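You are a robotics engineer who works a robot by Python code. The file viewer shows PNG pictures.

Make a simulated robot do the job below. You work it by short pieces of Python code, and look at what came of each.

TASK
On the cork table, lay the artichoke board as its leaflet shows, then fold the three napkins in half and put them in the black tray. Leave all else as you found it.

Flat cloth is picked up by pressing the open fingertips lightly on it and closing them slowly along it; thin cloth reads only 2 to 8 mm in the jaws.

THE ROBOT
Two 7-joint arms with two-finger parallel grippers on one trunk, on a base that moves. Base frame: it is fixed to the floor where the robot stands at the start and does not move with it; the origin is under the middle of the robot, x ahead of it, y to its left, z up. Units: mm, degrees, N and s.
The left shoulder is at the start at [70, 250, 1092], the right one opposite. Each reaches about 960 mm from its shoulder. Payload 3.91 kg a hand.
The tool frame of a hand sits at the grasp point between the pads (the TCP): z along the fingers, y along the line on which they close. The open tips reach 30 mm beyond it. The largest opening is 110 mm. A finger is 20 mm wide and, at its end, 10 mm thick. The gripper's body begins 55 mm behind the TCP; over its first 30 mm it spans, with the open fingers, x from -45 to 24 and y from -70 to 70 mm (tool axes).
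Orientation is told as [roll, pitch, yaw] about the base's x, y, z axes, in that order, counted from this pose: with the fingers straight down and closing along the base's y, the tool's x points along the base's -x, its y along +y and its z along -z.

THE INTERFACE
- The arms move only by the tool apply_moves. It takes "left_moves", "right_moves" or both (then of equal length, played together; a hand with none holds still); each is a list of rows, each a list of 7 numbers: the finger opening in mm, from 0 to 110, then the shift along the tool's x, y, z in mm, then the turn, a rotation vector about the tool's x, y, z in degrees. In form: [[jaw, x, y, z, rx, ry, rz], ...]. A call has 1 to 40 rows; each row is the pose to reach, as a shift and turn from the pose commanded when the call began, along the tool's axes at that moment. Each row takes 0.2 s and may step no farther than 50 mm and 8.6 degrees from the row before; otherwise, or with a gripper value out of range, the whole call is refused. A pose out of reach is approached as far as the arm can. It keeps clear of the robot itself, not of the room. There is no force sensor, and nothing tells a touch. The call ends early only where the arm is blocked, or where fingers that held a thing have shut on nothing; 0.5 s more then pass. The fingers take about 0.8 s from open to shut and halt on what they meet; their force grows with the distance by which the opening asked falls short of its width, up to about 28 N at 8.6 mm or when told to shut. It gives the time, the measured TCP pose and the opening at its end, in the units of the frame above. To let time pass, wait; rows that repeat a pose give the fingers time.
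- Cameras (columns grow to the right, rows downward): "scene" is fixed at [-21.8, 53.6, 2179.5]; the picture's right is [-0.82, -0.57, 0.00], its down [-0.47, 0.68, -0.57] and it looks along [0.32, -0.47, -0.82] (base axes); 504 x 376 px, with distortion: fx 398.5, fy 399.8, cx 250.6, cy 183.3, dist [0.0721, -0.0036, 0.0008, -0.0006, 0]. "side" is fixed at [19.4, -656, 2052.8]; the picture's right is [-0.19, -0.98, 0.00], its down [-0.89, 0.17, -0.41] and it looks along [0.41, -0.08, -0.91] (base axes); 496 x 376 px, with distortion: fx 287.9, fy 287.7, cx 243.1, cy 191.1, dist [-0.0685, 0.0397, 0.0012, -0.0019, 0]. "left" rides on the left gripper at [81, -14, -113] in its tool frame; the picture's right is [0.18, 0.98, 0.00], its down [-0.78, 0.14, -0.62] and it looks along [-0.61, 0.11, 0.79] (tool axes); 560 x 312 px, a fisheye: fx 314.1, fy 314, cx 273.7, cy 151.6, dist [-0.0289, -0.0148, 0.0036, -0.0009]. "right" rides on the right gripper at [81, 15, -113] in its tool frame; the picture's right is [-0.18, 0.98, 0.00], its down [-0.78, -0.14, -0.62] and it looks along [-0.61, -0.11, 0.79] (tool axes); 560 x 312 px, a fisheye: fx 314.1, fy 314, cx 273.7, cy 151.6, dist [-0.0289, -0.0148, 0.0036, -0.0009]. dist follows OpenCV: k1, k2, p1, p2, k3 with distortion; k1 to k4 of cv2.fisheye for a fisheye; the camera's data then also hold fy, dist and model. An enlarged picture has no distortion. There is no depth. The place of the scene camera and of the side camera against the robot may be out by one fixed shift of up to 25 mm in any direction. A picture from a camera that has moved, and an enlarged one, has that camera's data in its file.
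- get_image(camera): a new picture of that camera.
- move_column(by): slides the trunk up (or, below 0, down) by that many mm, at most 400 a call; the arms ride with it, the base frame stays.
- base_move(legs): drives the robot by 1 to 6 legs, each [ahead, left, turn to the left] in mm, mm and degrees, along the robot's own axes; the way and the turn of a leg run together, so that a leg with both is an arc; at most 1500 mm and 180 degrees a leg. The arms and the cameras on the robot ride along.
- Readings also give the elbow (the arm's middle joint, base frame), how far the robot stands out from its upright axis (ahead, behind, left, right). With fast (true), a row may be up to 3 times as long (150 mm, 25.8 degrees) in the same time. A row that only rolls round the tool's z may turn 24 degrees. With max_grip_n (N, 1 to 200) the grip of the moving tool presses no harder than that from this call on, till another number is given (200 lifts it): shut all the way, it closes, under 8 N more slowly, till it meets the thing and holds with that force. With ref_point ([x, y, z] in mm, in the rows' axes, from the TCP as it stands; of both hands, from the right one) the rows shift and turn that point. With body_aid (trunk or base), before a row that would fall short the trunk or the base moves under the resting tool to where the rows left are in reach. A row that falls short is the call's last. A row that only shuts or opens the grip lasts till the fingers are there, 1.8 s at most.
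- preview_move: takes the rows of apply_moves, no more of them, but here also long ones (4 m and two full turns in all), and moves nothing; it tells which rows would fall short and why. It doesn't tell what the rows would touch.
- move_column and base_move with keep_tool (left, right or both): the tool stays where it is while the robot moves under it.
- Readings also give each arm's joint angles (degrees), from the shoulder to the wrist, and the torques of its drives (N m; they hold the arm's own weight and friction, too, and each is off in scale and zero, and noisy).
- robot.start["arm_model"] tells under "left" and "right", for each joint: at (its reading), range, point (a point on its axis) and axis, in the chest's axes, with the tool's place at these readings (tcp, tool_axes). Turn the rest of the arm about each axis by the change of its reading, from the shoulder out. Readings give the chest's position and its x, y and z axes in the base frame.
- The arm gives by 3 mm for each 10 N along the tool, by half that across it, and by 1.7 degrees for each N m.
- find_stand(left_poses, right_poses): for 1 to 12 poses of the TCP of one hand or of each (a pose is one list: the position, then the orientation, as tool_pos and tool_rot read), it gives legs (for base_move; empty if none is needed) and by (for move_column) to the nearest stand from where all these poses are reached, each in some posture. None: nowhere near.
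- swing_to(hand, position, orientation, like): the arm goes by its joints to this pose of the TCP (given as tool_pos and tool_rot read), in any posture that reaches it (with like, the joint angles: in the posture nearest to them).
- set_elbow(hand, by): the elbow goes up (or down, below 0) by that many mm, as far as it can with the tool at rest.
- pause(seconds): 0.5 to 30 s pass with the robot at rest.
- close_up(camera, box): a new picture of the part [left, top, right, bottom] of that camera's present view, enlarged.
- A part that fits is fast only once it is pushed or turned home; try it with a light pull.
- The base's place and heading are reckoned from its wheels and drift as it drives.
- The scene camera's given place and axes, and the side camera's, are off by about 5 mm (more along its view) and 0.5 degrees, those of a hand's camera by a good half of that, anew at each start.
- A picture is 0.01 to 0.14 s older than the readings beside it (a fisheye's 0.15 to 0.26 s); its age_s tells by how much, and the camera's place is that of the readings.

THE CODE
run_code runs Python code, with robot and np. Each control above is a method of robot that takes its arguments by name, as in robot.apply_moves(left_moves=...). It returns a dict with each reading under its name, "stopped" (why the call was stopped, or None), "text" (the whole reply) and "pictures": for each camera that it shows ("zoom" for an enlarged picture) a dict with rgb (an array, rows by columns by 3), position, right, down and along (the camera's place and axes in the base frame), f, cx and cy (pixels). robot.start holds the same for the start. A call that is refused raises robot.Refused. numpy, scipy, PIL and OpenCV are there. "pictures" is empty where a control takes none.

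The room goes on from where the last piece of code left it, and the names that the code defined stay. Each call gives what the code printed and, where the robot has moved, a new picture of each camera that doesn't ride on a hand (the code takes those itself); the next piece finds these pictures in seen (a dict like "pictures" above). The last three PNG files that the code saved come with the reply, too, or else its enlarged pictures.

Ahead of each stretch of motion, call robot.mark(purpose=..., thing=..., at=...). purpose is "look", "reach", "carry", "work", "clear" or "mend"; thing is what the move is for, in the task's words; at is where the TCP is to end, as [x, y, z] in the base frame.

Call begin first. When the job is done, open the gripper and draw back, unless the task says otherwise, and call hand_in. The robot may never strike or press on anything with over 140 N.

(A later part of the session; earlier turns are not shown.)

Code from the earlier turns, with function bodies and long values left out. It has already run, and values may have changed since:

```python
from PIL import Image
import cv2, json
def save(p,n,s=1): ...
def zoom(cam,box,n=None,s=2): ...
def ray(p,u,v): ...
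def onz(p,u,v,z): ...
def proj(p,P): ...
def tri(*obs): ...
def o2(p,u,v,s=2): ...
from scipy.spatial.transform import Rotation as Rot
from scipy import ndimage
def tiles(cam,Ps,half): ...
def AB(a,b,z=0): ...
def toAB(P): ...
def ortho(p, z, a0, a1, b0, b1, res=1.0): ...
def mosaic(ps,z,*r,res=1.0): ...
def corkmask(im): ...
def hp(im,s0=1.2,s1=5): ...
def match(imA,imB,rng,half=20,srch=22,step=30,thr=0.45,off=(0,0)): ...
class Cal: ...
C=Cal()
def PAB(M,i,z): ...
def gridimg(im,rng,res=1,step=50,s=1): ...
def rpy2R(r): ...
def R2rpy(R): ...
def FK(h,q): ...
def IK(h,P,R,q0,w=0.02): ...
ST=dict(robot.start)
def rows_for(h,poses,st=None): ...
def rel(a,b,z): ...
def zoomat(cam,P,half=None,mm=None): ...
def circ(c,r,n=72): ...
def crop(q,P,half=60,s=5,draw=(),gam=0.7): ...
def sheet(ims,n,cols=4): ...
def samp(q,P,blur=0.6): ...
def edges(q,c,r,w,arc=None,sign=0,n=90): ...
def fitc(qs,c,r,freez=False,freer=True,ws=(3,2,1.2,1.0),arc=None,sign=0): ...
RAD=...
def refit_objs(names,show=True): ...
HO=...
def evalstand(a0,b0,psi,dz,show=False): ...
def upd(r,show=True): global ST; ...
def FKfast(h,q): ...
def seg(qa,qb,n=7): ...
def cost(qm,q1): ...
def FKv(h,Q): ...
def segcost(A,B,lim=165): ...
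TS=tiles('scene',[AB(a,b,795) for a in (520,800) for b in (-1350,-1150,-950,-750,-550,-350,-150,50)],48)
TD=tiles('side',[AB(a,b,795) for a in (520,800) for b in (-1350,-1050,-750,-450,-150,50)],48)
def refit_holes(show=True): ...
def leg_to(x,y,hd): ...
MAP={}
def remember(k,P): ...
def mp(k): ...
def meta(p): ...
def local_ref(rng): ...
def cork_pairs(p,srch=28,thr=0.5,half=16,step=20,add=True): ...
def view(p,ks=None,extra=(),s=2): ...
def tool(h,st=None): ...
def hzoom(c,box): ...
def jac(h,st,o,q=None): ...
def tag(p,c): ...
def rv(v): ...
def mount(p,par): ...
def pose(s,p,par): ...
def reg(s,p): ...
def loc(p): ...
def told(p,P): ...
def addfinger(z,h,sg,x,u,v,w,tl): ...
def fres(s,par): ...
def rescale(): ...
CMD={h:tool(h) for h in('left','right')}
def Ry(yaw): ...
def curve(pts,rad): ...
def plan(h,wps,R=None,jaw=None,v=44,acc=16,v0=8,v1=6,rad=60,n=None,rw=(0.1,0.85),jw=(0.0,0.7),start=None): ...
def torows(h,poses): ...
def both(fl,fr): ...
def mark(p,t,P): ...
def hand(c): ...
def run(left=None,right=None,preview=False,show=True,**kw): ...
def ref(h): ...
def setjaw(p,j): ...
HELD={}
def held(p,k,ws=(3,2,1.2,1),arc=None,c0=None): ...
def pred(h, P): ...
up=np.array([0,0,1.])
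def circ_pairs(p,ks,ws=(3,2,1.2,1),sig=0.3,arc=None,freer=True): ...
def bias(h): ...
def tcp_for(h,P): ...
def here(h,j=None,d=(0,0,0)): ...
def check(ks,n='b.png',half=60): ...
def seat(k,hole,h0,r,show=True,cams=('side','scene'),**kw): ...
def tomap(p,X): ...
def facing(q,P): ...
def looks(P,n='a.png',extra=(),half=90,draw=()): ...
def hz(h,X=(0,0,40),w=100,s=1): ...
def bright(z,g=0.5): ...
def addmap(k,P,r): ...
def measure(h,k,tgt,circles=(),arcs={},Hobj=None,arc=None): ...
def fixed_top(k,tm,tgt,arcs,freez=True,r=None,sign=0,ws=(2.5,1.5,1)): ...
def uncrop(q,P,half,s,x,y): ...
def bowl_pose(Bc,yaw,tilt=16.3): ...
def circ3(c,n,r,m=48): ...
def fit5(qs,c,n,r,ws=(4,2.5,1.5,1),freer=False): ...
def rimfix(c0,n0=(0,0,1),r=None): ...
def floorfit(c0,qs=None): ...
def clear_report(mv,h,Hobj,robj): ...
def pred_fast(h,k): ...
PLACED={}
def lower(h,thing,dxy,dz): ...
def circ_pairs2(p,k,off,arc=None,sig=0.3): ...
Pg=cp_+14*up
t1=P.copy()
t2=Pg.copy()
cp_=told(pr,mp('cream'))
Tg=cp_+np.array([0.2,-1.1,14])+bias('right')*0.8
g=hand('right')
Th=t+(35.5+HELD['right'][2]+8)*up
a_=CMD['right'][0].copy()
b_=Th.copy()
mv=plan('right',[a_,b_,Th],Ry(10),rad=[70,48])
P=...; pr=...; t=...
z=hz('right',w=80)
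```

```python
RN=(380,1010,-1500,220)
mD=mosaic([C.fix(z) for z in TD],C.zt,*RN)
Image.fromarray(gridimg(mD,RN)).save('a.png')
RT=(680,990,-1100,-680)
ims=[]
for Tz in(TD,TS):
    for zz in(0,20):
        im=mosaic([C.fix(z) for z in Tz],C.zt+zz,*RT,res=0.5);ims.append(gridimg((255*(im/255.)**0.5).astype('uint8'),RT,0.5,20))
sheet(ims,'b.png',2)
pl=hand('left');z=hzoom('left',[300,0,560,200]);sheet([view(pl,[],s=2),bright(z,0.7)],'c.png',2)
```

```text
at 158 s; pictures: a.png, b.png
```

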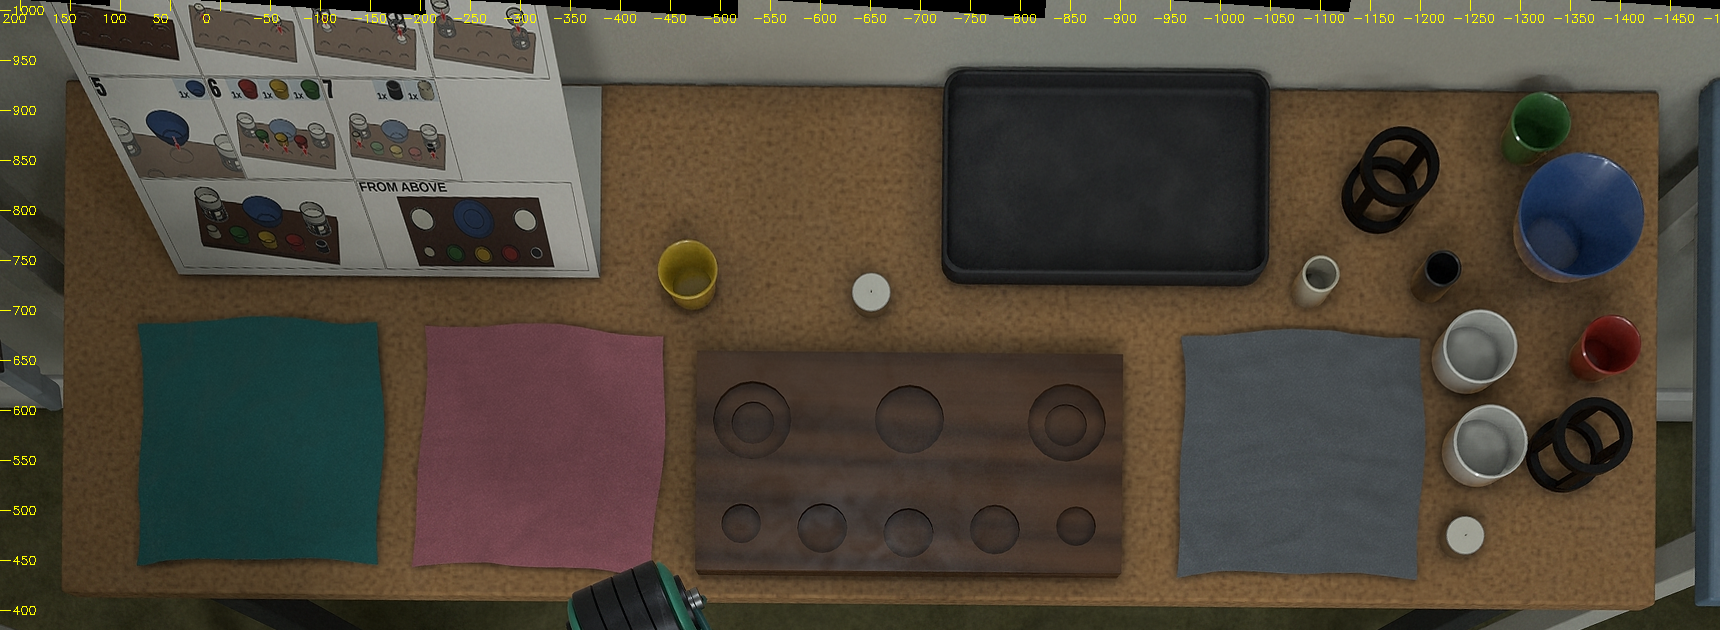

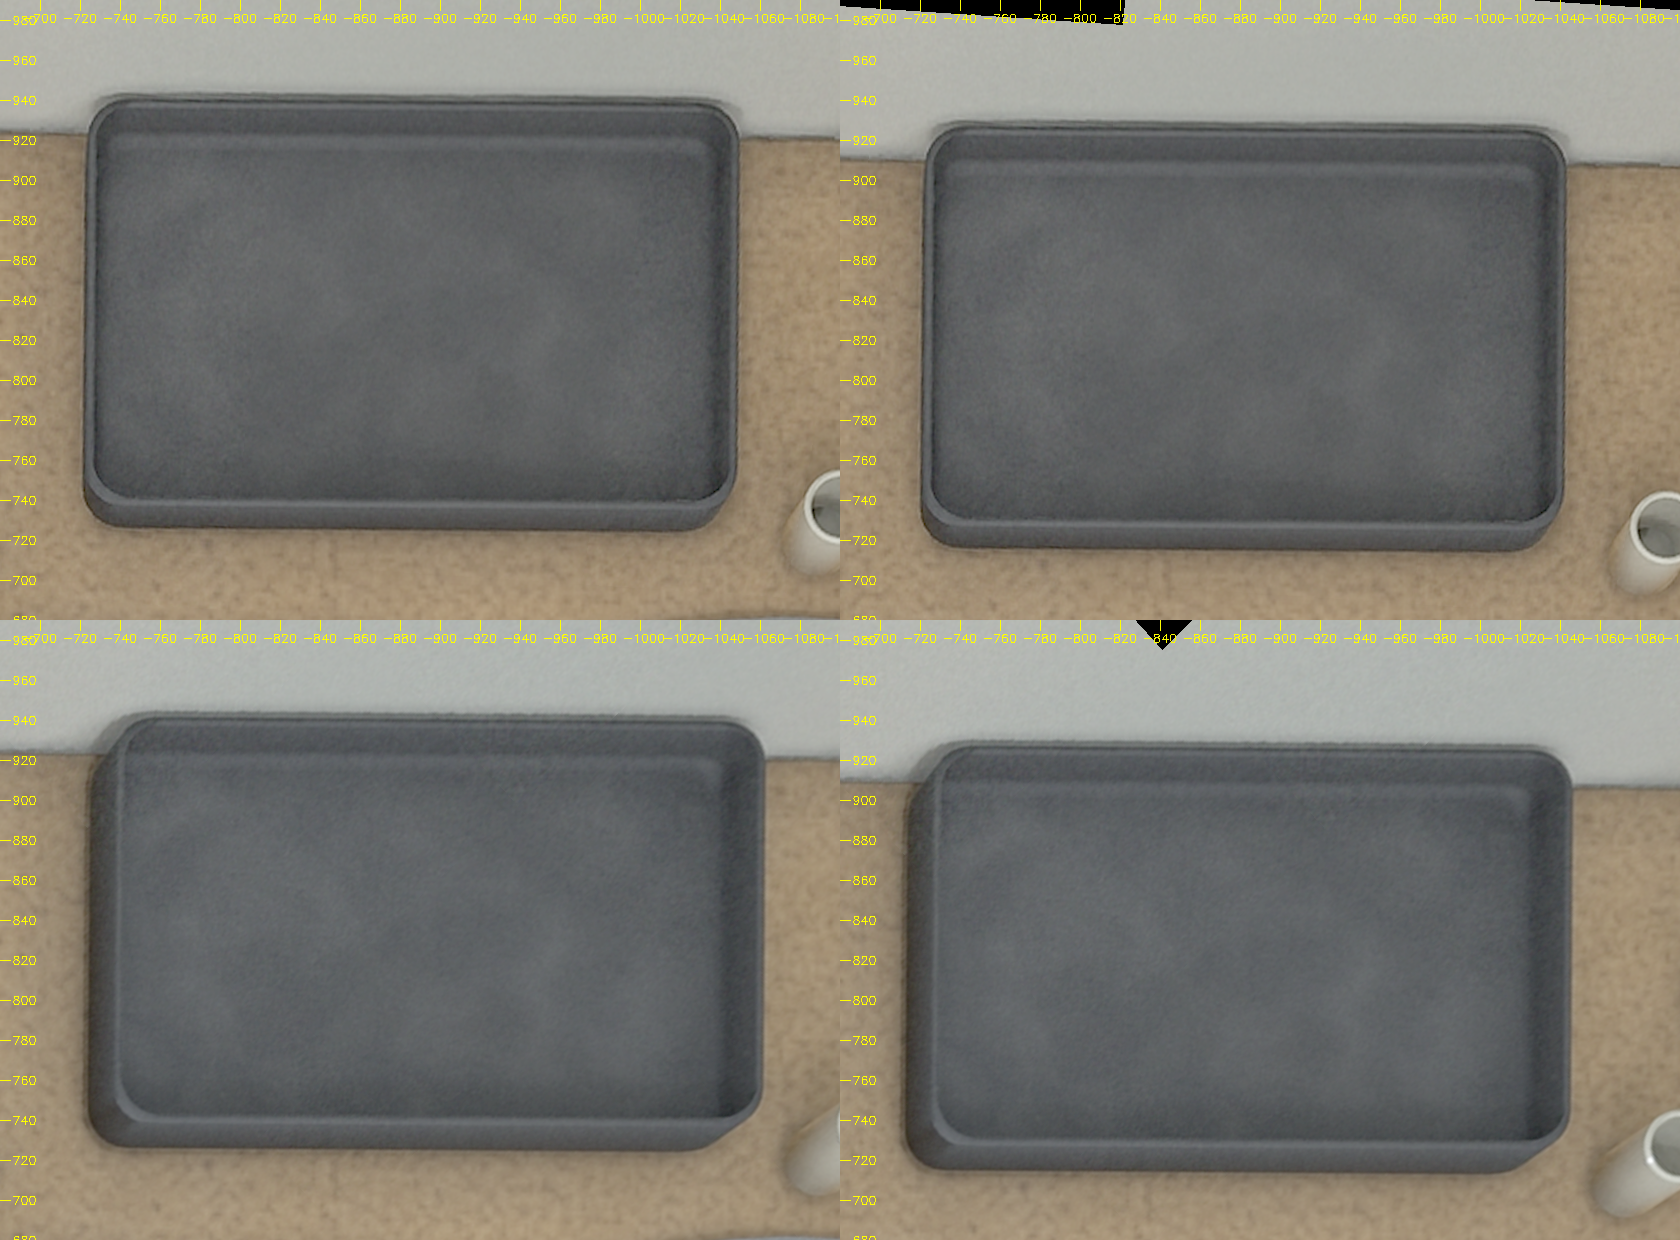

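View /workdir/runs/start0/c.png

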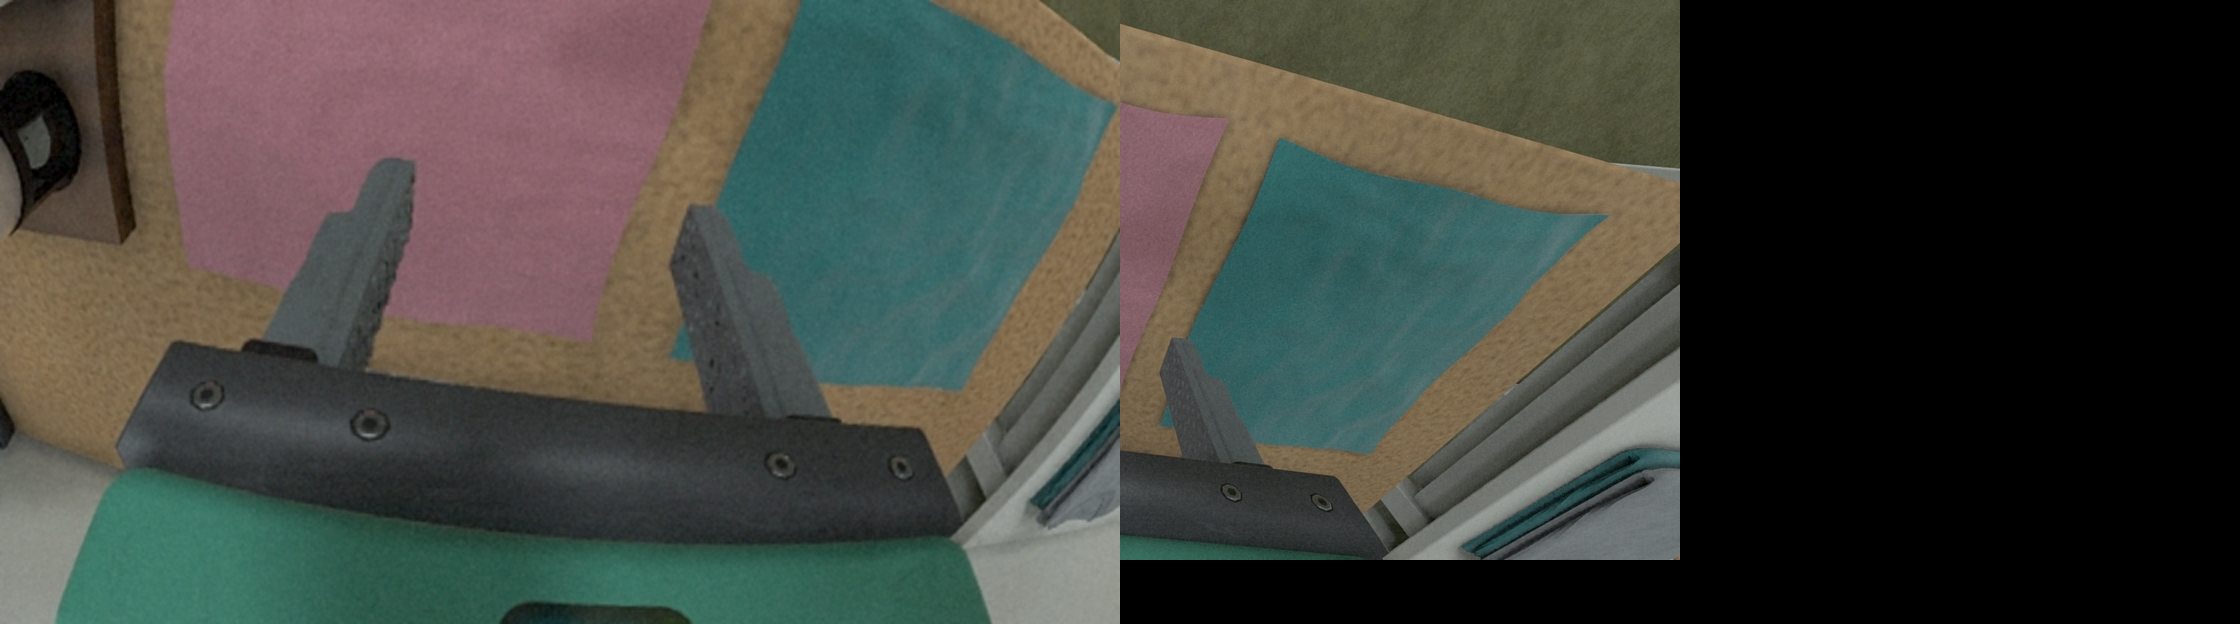

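```python
HD0=-7.7
def Rn_(h,tilt=0,hd=HD0):
    return Rot.from_euler('z',hd,degrees=True).as_matrix()@Rot.from_euler('y',-tilt,degrees=True).as_matrix()@Ry(-90 if h=='left' else 90)
def evalnap(a0,b0,items,hd=HD0):
    ch=AB(a0,b0,1195.5);Rb=Rot.from_euler('z',hd,degrees=True).as_matrix()
    for h,sg in(('left',1),('right',-1)):
        q=[80,40,-95,110,80,-80,0]
        for nm,a,b,z,tilt in items:
            R=Rn_(h,tilt);P=AB(a,b+sg*93,C.zt+z)-30*R[:,2]
            q,e=IK(h,Rb.T@(P-ch),Rb.T@R,[78,q[1],-95,q[3],80,-80,q[6]]);print(h,nm,q.round(),round(e,1),(toAB(Rb@FK(h,q)[2][3]+ch)-[0,0,C.zt]).round())
tray=[('down',890,-881,105,28),('end',770,-881,15,25)]
evalnap(125,-945,[('pinch',556,-1083,0,0),('lift',556,-1083,230,0)]+tray)
evalnap(125,-480,[('pinch',562,-320,0,0),('lift',562,-320,240,0)])
evalnap(125,-830,tray)
print(Rn_('left')[:,0],Rn_('right')[:,0],Rn_('left',28)[:,2])
```

```text
left pinch [  74.   13. -100.  106.   71.  -82.    5.] 0.0 [ 573. -625.  281.]
left lift [ 94.  14. -85. 111.  96. -95.   8.] 0.0 [ 588. -622.  419.]
left down [  87.   31. -100.   82.   65.  -63.  -30.] 0.0 [ 550. -512.  372.]
left end [ 74.  38. -96. 101.  50. -68. -17.] 0.0 [ 512. -468.  302.]
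right pinch [  75.   54. -102.  123.   69.  -75.  -17.] 0.0 [  431. -1509.   323.]
right lift [ 95.  57. -85. 129.  98. -95. -17.] 0.0 [  424. -1520.   413.]
right down [ 85.  14. -96.  73.  62. -68. -24.] 0.0 [  582. -1277.   355.]
right end [ 77.  20. -99.  92.  51. -72.  -8.] 0.0 [  563. -1315.   301.]
left pinch [  75.   58. -102.  123.   69.  -74.  -21.] 0.0 [418.  96. 329.]
left lift [ 95.  61. -84. 128.  99. -97. -22.] 0.0 [409. 107. 414.]
right pinch [  74.    9. -100.  102.   72.  -82.    5.] 0.0 [ 573. -779.  280.]
right lift [ 94.  10. -84. 107.  96. -95.   7.] 0.0 [ 587. -781.  423.]
left down [ 86.  17. -99.  75.  63. -67. -24.] 0.0 [ 583. -485.  365.]
left end [ 76.  23. -99.  94.  51. -72.  -9.] 0.0 [ 561. -446.  301.]
right down [ 86.  28. -98.  81.  64. -64. -29.] 0.0 [  552. -1252.   365.]
right end [ 75.  35. -97. 100.  50. -69. -16.] 0.0 [  517. -1296.   301.]
[0.13 0.99 0.  ] [-0.13 -0.99  0.  ] [ 0.47 -0.06 -0.88]
at 158 s; pictures: none, as the robot has not moved
```

```python
mark('clear','cream pot',CMD['right'][0]+50*up)
run(right=[here('right',46,(0,0,0.8))]);PLACED['f1']=(18,50)
def frame(x,y,hd): return np.array([x,y,0.]),Rot.from_euler('z',hd,degrees=True).as_matrix()
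def rel_now(P,R,goal):
    t0,R0_=frame(*ST['robot x, y, heading']);t1,R1=frame(*goal);M_=R0_@R1.T
    return t0+M_@(P-t1),M_@R
G=AB(125,-945);goal=(G[0],G[1],HD0)
tg={h:rel_now(AB(556,-1083+sg*93,C.zt+185),Rn_(h),goal) for h,sg in(('left',1),('right',-1))}
print({h:toAB(v[0]).round() for h,v in tg.items()})
mark('reach','grey napkin',AB(556,-1176,C.zt+30))
P=CMD['right'][0].copy();P[2]=C.zt+180
mv=both(lambda n:plan('left',[tg['left'][0]],tg['left'][1],46,n=n,v0=2,acc=6,rw=(0.0,0.95)),lambda n:plan('right',[P,tg['right'][0]],tg['right'][1],46,n=n,rad=40,rw=(0.18,0.95)))
print([(round(np.linalg.norm((a[1]-b[1])[:2])),round(a[1][2]-C.zt),round(b[1][2]-C.zt)) for a,b in zip(mv['left'],mv['right'])])
if run(**mv,preview=True): run(**mv)
```

```text
right rows 1 at [ 408.5 -577.5  869.5] [ 0.1  0.1 10. ] err [ 0.5 -0.6  1.7] cmd-meas [-0.5  0.6 -1.7] w 45.6 [ 77  -7 -98  88  77 -84  96]
{'left': array([ 543., -747.,  985.]), 'right': array([ 595., -925.,  985.])}
[(263, 155, 78), (253, 156, 99), (238, 157, 128), (222, 158, 161), (218, 160, 180), (217, 162, 181), (210, 164, 181), (200, 167, 182), (189, 169, 182), (179, 172, 182), (169, 174, 183), (161, 177, 183), (158, 179, 184), (162, 181, 184), (171, 182, 184), (180, 184, 185), (185, 184, 185), (186, 185, 185)]
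preview 18 every row is in reach
left rows 18 at [ 442.  -810.5  984.3] [  0.1   0.1 -81.2] err [-1.3 -0.7 -0.8] cmd-meas [1.3 0.7 0.8] w 46.2 [ 90  14 -93 113  88 -87   9]
right rows 18 at [ 472.8 -994.2  985.5] [-0.1 -0.1 98.5] err [ 0.1 -0.8  0.4] cmd-meas [-0.1  0.8 -0.4] w 45.6 [ 87  58 -91 131  86 -88 -17]
at 164 s; pictures: scene, side
```

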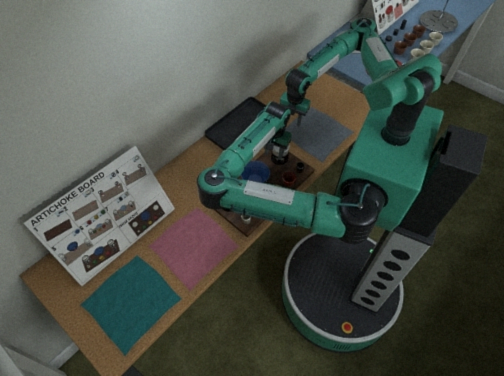

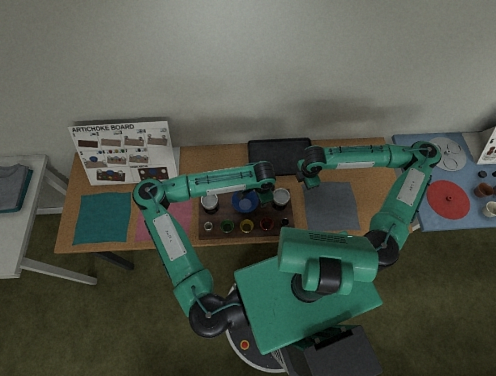

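```python
zoom('side',[190,172,302,248],'a.png',2.4)
_=seat('cream','f1',29.5,17.6,ws=(2,1.5,1),cams=('side',));sheet(_,'c.png')
lg=leg_to(*goal);print(lg)
mark('reach','grey napkin',AB(556,-1176,C.zt+30))
def drive(lg):
    t0,R0_=frame(*ST['robot x, y, heading'])
    r=upd(robot.base_move(legs=[lg]));print(ST['robot x, y, heading'],toAB(np.r_[ST['robot x, y, heading'][:2],0]).round())
    t1,R1=frame(*ST['robot x, y, heading']);M_=R1@R0_.T
    for h in CMD:
        P,R=CMD[h];CMD[h]=(t1+M_@(P-t0),M_@R);print(h,'cmd-meas',(CMD[h][0]-tool(h)[0]).round(1))
    C.newstand(ST['robot x, y, heading'][:2])
drive(lg)
pl,pr=hand('left'),hand('right')
for p in(pl,pr): cork_pairs(p,srch=20)
C.solve(False);rescale();print(C.par['st%d'%C.cur],C.zt)
sheet([view(pl,list(HO)),view(pr,list(HO))],'b.png',1)
```

```text
cream in f1 offset [ 1.1 -0.8 29.5] r 18.0 0.02
[-7.7602292715133565, -120.06986006880928, -16.4]
t 165.6 stopped None {}
  left [  424.9 -1050.2   984.4] [  0.1   0.1 -97.3] 46.2 [ 90  14 -93 113  88 -87   9] elb [ 507. -689. 1193.]
  right [  403.6 -1235.8   985.8] [-0.1 -0.1 82.4] 45.6 [ 87  58 -91 131  87 -88 -17] elb [  228. -1563.  1184.]
[1.8, -952.3, -7.6] [ 123. -944.    0.]
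left cmd-meas [-1.1 -0.8  0.7]
right cmd-meas [-3.2  0.3 -0.7]
pic109 left cork 21 off(ab) [-0.1 -5.4]
pic110 right cork 40 off(ab) [-4.1 -3.6]
[-2.8  -1.82 -0.  ] 799.8097215948391
at 166 s; pictures: scene, side, a.png, c.png, b.png
```

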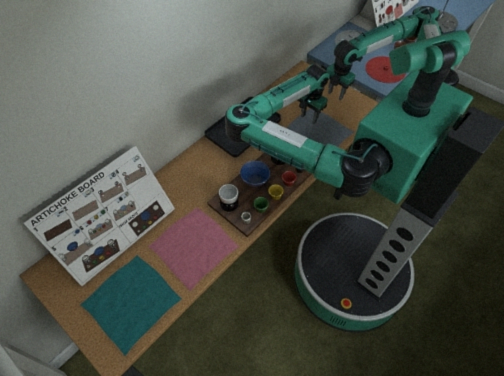

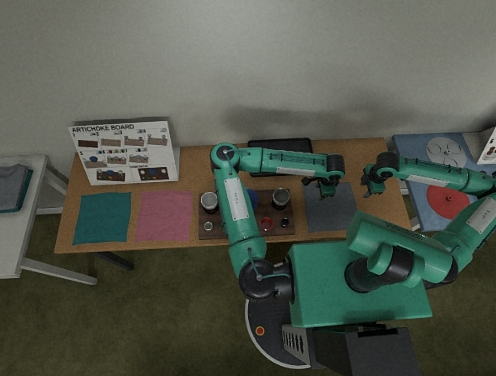

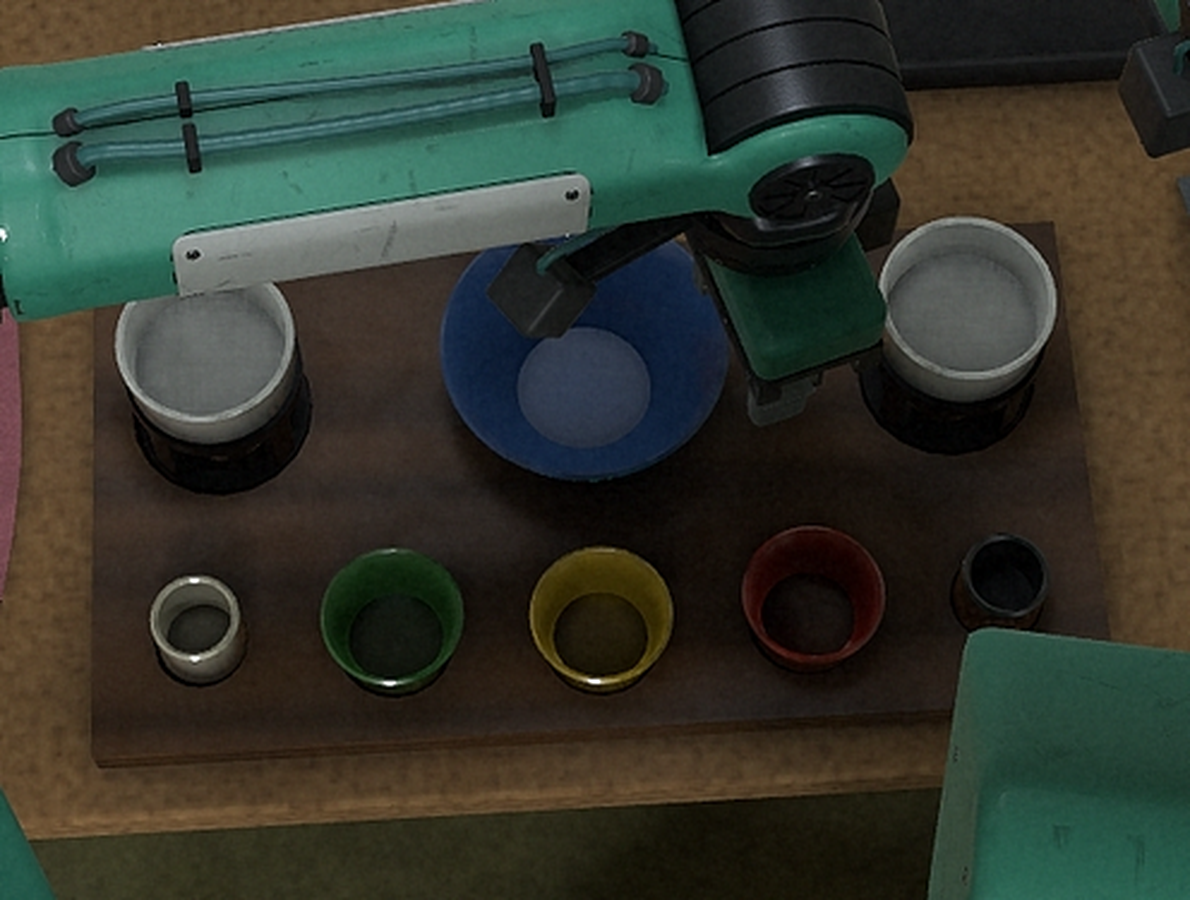

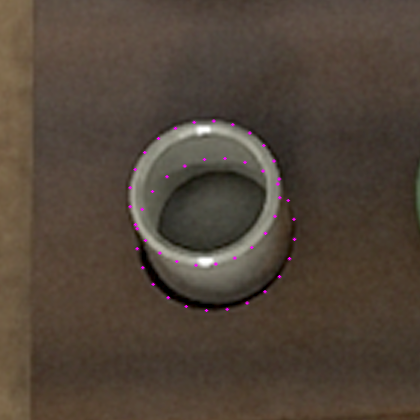

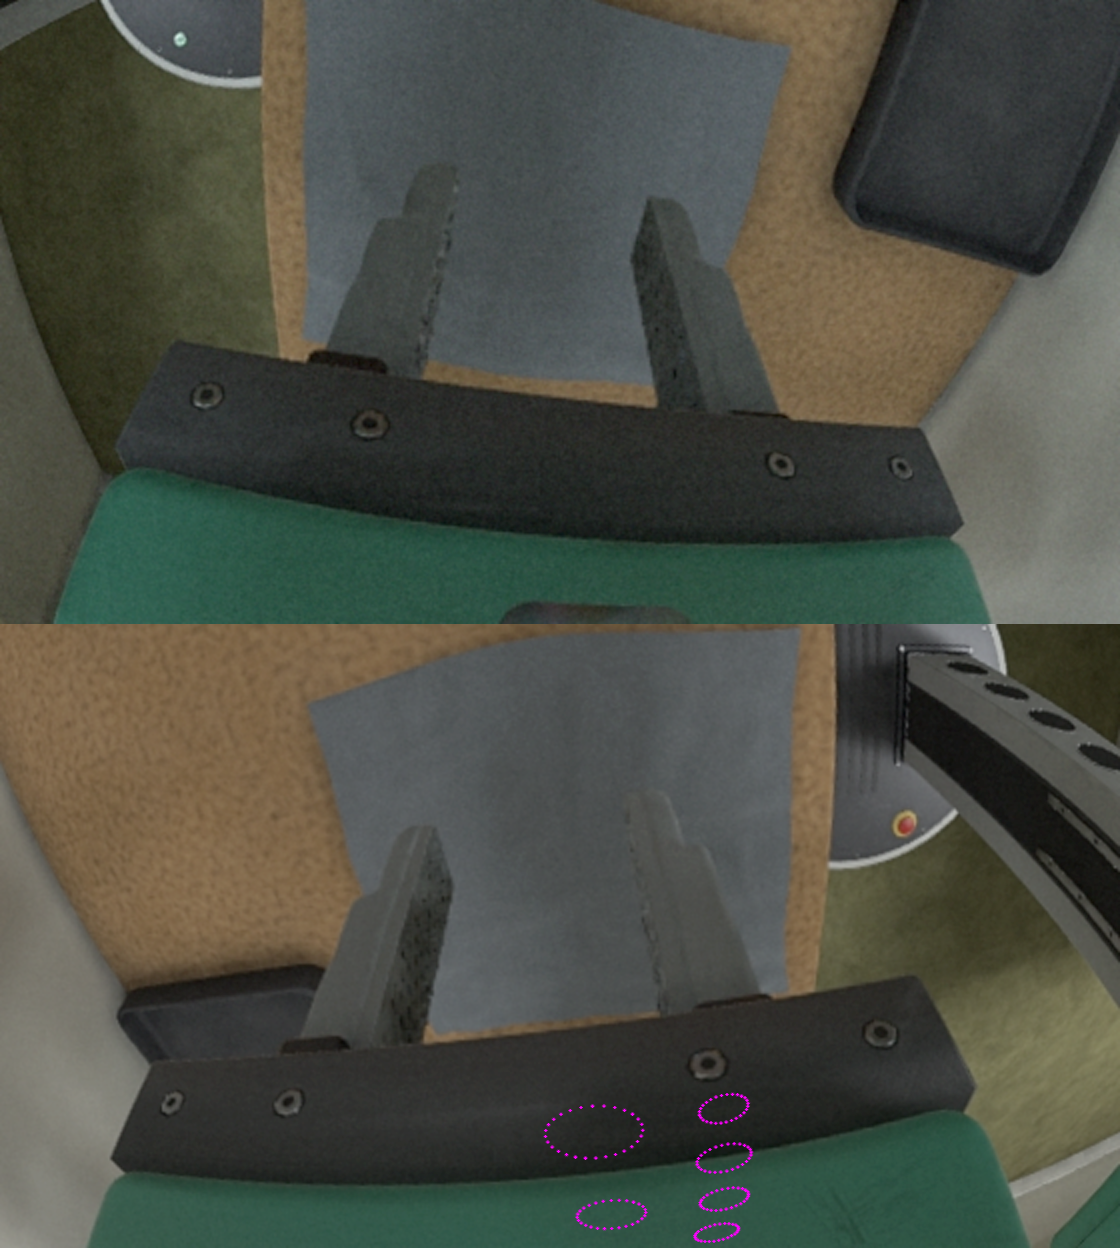

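```python
for h,bv in(('left',(1.3,0.7,0.8)),('right',(-0.1,0.8,-0.4))):
    CMD[h]=(tool(h)[0]+Rot.from_euler('z',-16.3,degrees=True).apply(bv),Rn_(h,0,-7.5))
def drive(lg):
    t0,R0_=frame(*ST['robot x, y, heading']);old={h:(CMD[h][0]-tool(h)[0],CMD[h][1]) for h in CMD}
    r=upd(robot.base_move(legs=[lg]));print(ST['robot x, y, heading'],toAB(np.r_[ST['robot x, y, heading'][:2],0]).round())
    t1,R1=frame(*ST['robot x, y, heading']);M_=R1@R0_.T
    for h in CMD: CMD[h]=(tool(h)[0]+M_@old[h][0],M_@old[h][1])
    C.newstand(ST['robot x, y, heading'][:2])
mD=mosaic([C.fix(z) for z in TD],C.zt+1.5,*RN);mS=mosaic([C.fix(z) for z in TS],C.zt+1.5,*RN)
NAP={};vis=mD.copy()
for k,(a,b),im in(('grey',(556,-1083),mD),('pink',(562,-320),mS),('teal',(565,-40),mD)):
    f=cv2.GaussianBlur(im,(0,0),1).astype(float);ch=f/(f.sum(2,keepdims=True)+1);i,j=RN[1]-a,RN[3]-b
    m=np.linalg.norm(ch-ch[i-20:i+20,j-20:j+20].mean((0,1)),axis=2)<np.linalg.norm(ch-ch[RN[1]-800,RN[3]+600],axis=2)
    m[:i-135]=0;m[i+135:]=0;m[:,:j-135]=0;m[:,j+135:]=0;m=ndimage.binary_opening(m,iterations=2);lab,_=ndimage.label(m);m=lab==lab[i,j]
    js=np.where(m[i])[0];out={}
    for h,jj in(('left',js.min()+28),('right',js.max()-28)):
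        ii=[np.where(m[:,x])[0][[0,-1]] for x in range(jj-20,jj+21,5)];ii=np.mean(ii,0)
        P=AB(RN[1]-ii.mean(),RN[3]-jj,C.zt);remember(k+h,P);print(k,h,toAB(P).round(1),'len',(ii[1]-ii[0]).round(1),'width',js.max()-js.min())
        cv2.circle(vis,(int(jj),int(ii.mean())),5,(255,255,0),-1)
    vis[m^ndimage.binary_erosion(m)]=(255,0,255)
Image.fromarray(vis).save('a.png')
for k in list(MAP):
    if k not in RAD: RAD[k]=3
gL,gR=told(pl,mp('greyleft')),told(pr,mp('greyright'));print(gL,gR,toAB(gL),toAB(gR))
mark('reach','grey napkin',gR+30*up)
mv=both(lambda n:plan('left',[gL+52*up],Rn_('left'),n=n),lambda n:plan('right',[gR+52*up],Rn_('right'),n=n))
if run(**mv,preview=True): run(**mv)
pl,pr=hand('left'),hand('right')
for p in(pl,pr): cork_pairs(p,srch=12)
C.solve(False);rescale()
gL,gR=told(pl,mp('greyleft')),told(pr,mp('greyright'));print(gL,gR,toAB(gL),toAB(gR))
sheet([view(pl,['greyleft','greyright']),view(pr,['greyleft','greyright'])],'b.png',1)
```

```text
grey left [ 557.2 -984.   799.8] len 236.6 width 243
grey right [  554.5 -1171.    799.8] len 238.8 width 243
pink left [ 564.1 -225.   799.8] len 236.2 width 244
pink right [ 559.7 -413.   799.8] len 229.2 width 244
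teal left [566.6  54.  799.8] len 236.8 width 242
teal right [ 566.4 -132.   799.8] len 237.6 width 242
[  424.85 -1046.54   797.51] [  403.08 -1229.41   802.3 ] [ 554.39 -984.08  797.51] [  556.03 -1168.23   802.3 ]
preview 6 every row is in reach
left rows 6 at [  423.5 -1046.9   848.4] [  0.    0.  -97.4] err [-1.4 -0.4 -1.1] cmd-meas [1.4 0.4 1.1] w 46.2 [  79   13 -104  108   74  -78    8]
right rows 6 at [  402.5 -1230.    854.9] [-0.1 -0.3 82.3] err [-0.6 -0.6  0.6] cmd-meas [ 0.6  0.6 -0.6] w 45.6 [ 74  55 -98 126  69 -78 -16]
pic111 left cork 7 off(ab) [1.4 2.3]
pic112 right cork 21 off(ab) [-0.7  2.8]
[  423.42 -1049.11   798.37] [  401.47 -1231.18   802.76] [ 553.29 -986.81  798.37] [  554.66 -1170.19   802.76]
at 167 s; pictures: scene, side, a.png, b.png
```

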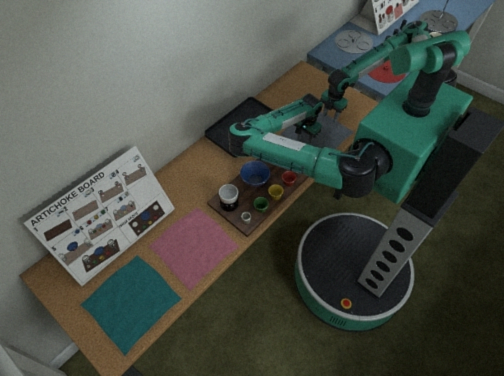

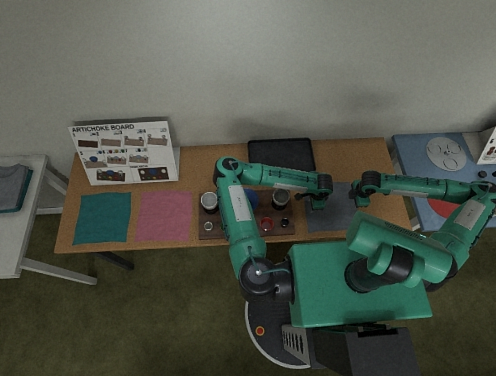

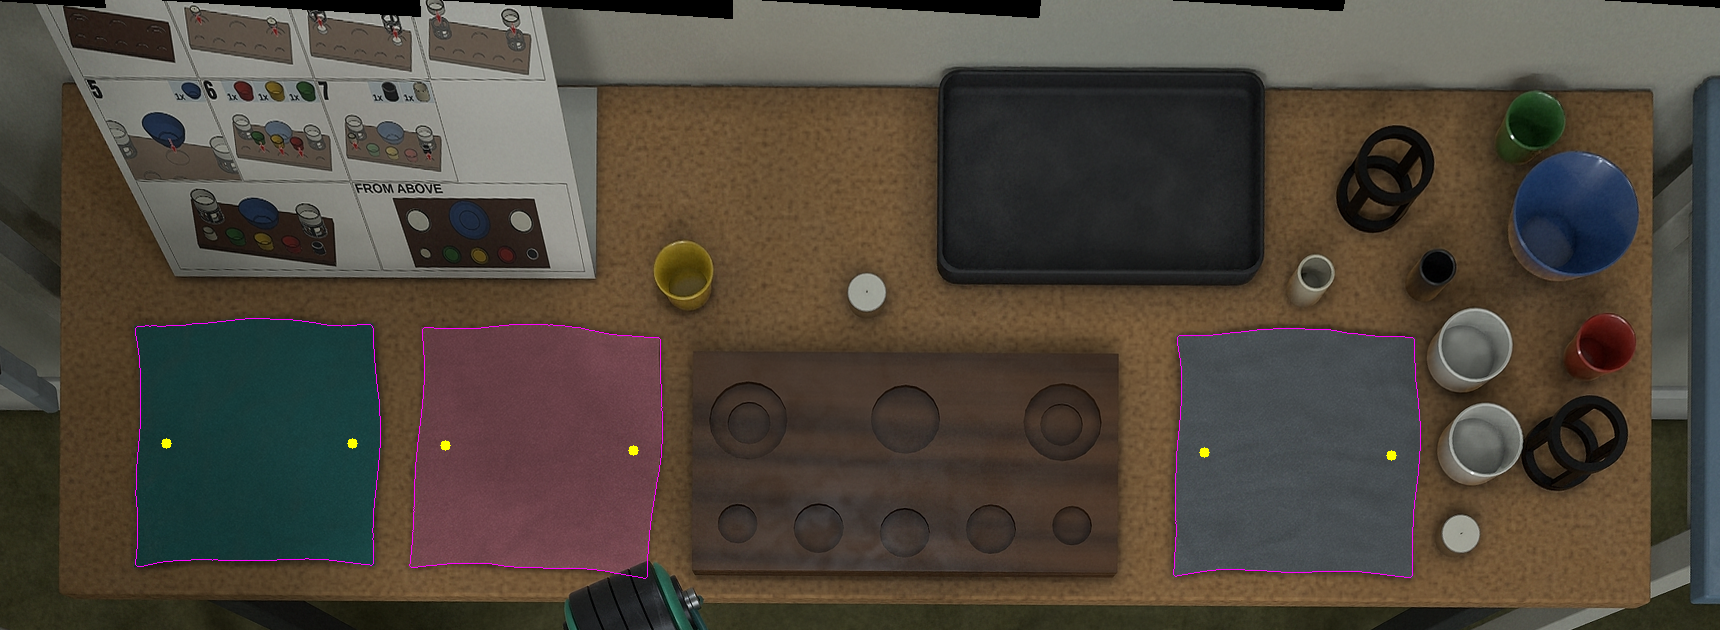

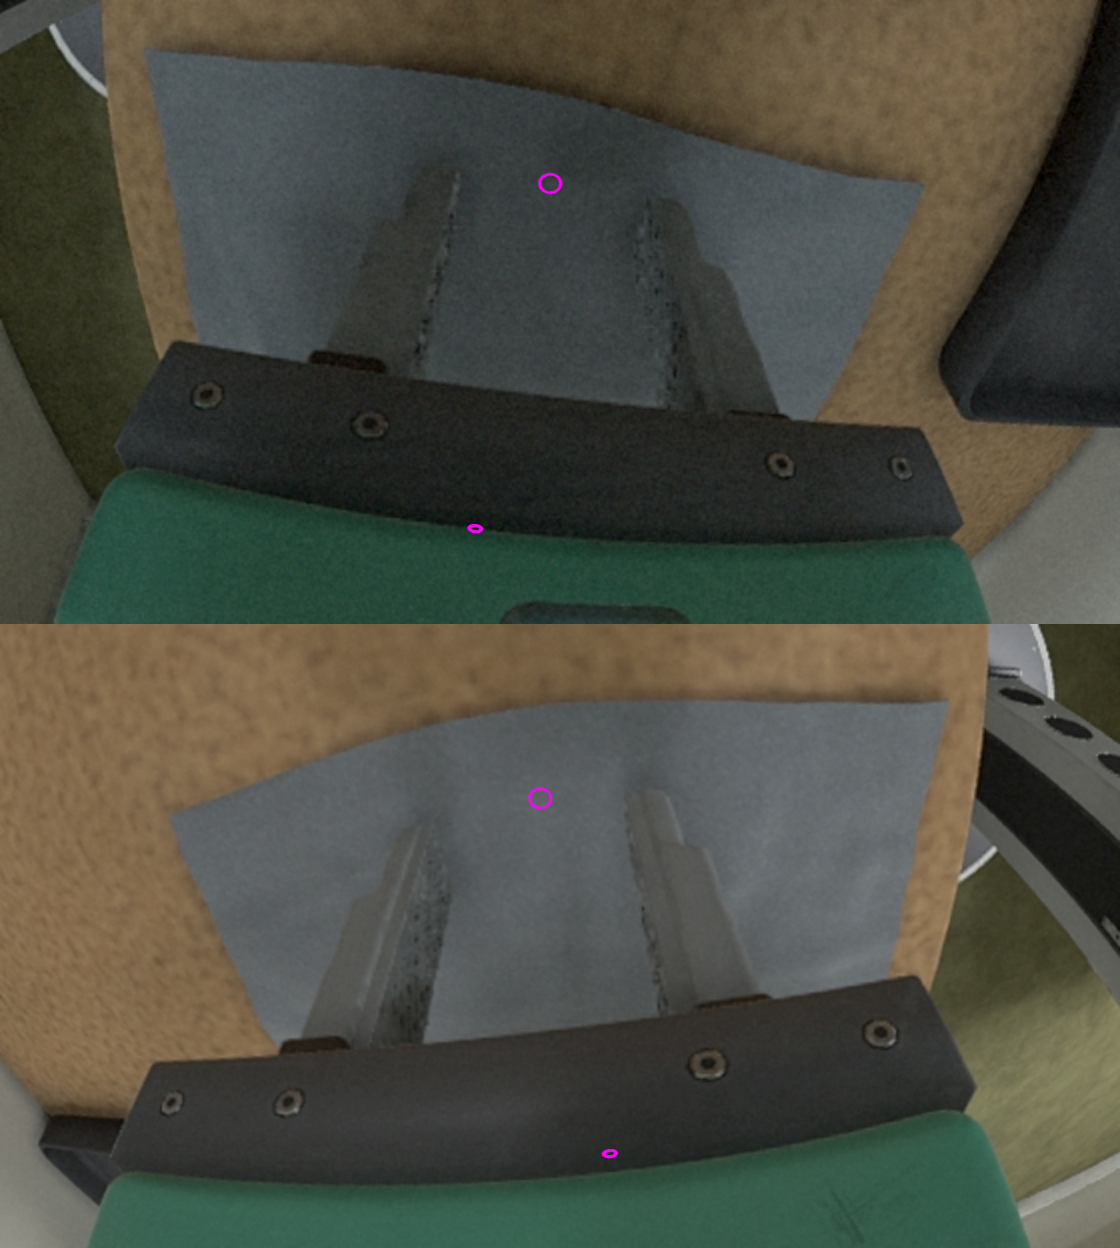

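```python
Tl=gL+29.5*up+bias('left')*0.7;Tr=gR+29.0*up+bias('right')*0.7
mark('reach','grey napkin',Tr)
tq0={h:np.array(ST[h+'_joint torques']) for h in CMD}
mv=both(lambda n:plan('left',[Tl],n=n,v1=1.5,acc=4),lambda n:plan('right',[Tr],n=n,v1=1.5,acc=4))
run(**mv,max_grip_n=200)
def force(h):
    J,_=jac(h,ST,tool(h)[0]);dt=np.array(ST[h+'_joint torques'])-tq0[h]
    return np.linalg.lstsq((J[:3]/1000).T,dt,rcond=None)[0].round(1),dt.round(1)
for h in CMD: print(h,force(h))
sheet([bright(hz(h,(0,0,30),110),0.6) for h in('left','right')],'a.png')
```

```text
left rows 4 at [  423.2 -1049.3   829.2] [  0.1   0.  -97.4] err [-1.2 -0.4  1.3] cmd-meas [ 1.2  0.4 -1.3] w 46.2 [  78   12 -105  107   73  -77    8]
right rows 4 at [  401.7 -1231.7   833.3] [-0.2 -0.2 82.3] err [-0.2 -0.9  1.5] cmd-meas [ 0.2  0.9 -1.5] w 45.6 [  73   54 -100  124   67  -76  -16]
left (array([-0. , -3. , -8.5]), array([-3. , -0.7, -2. , -1. , -0.2,  0.2, -0.1]))
right (array([-0.1,  0.5, -4.5]), array([-1.9,  0. , -1.1, -0.4, -0.1,  0.3,  0. ]))
at 168 s; pictures: scene, side, a.png
```

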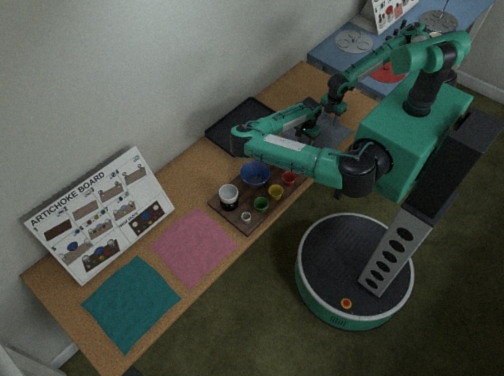

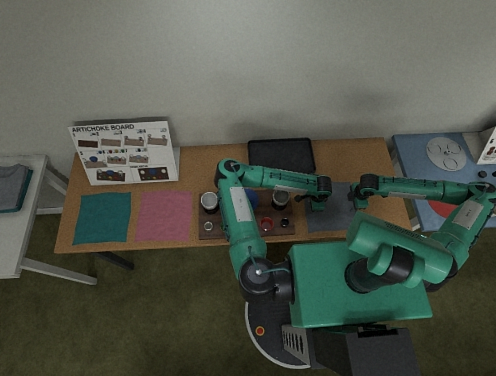

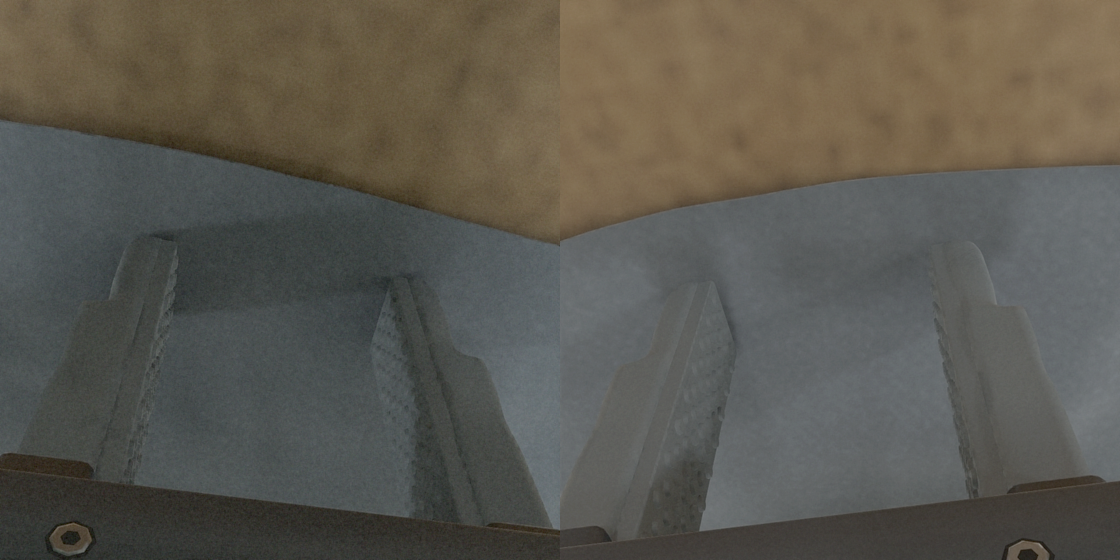

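```python
mark('work','grey napkin',CMD['right'][0])
js=[41,35,29,23,17,11,5,0]
run(left=[here('left',j) for j in js],right=[here('right',j,(0,0,-0.4)) for j in js])
pl,pr=hand('left'),hand('right')
sheet([view(pl,[]),view(pr,[])],'a.png',1)
def both_fixed(P,n='b.png',w=40,s=1.7):
    sheet([cv2.resize(bright(zoomat(c,P,w*(1 if c=='side' else 1.05)),0.7),None,fx=s,fy=s,interpolation=cv2.INTER_CUBIC) for c in('side','scene')],n,2)
both_fixed(AB(556,-1078,C.zt+10))
```

```text
left rows 8 at [  422.8 -1050.1   829.4] [  0.2   0.3 -97.4] err [-1.6 -1.2  1.5] cmd-meas [ 1.6  1.2 -1.5] w 1.9 [  78   12 -105  107   72  -77    8]
right rows 8 at [  401.9 -1231.3   833.3] [-0.3  0.1 82. ] err [ 0.  -0.5  1.9] cmd-meas [-0.   0.5 -1.9] w 2.1 [  73   54 -100  124   67  -76  -16]
at 172 s; pictures: scene, side, a.png, b.png
```

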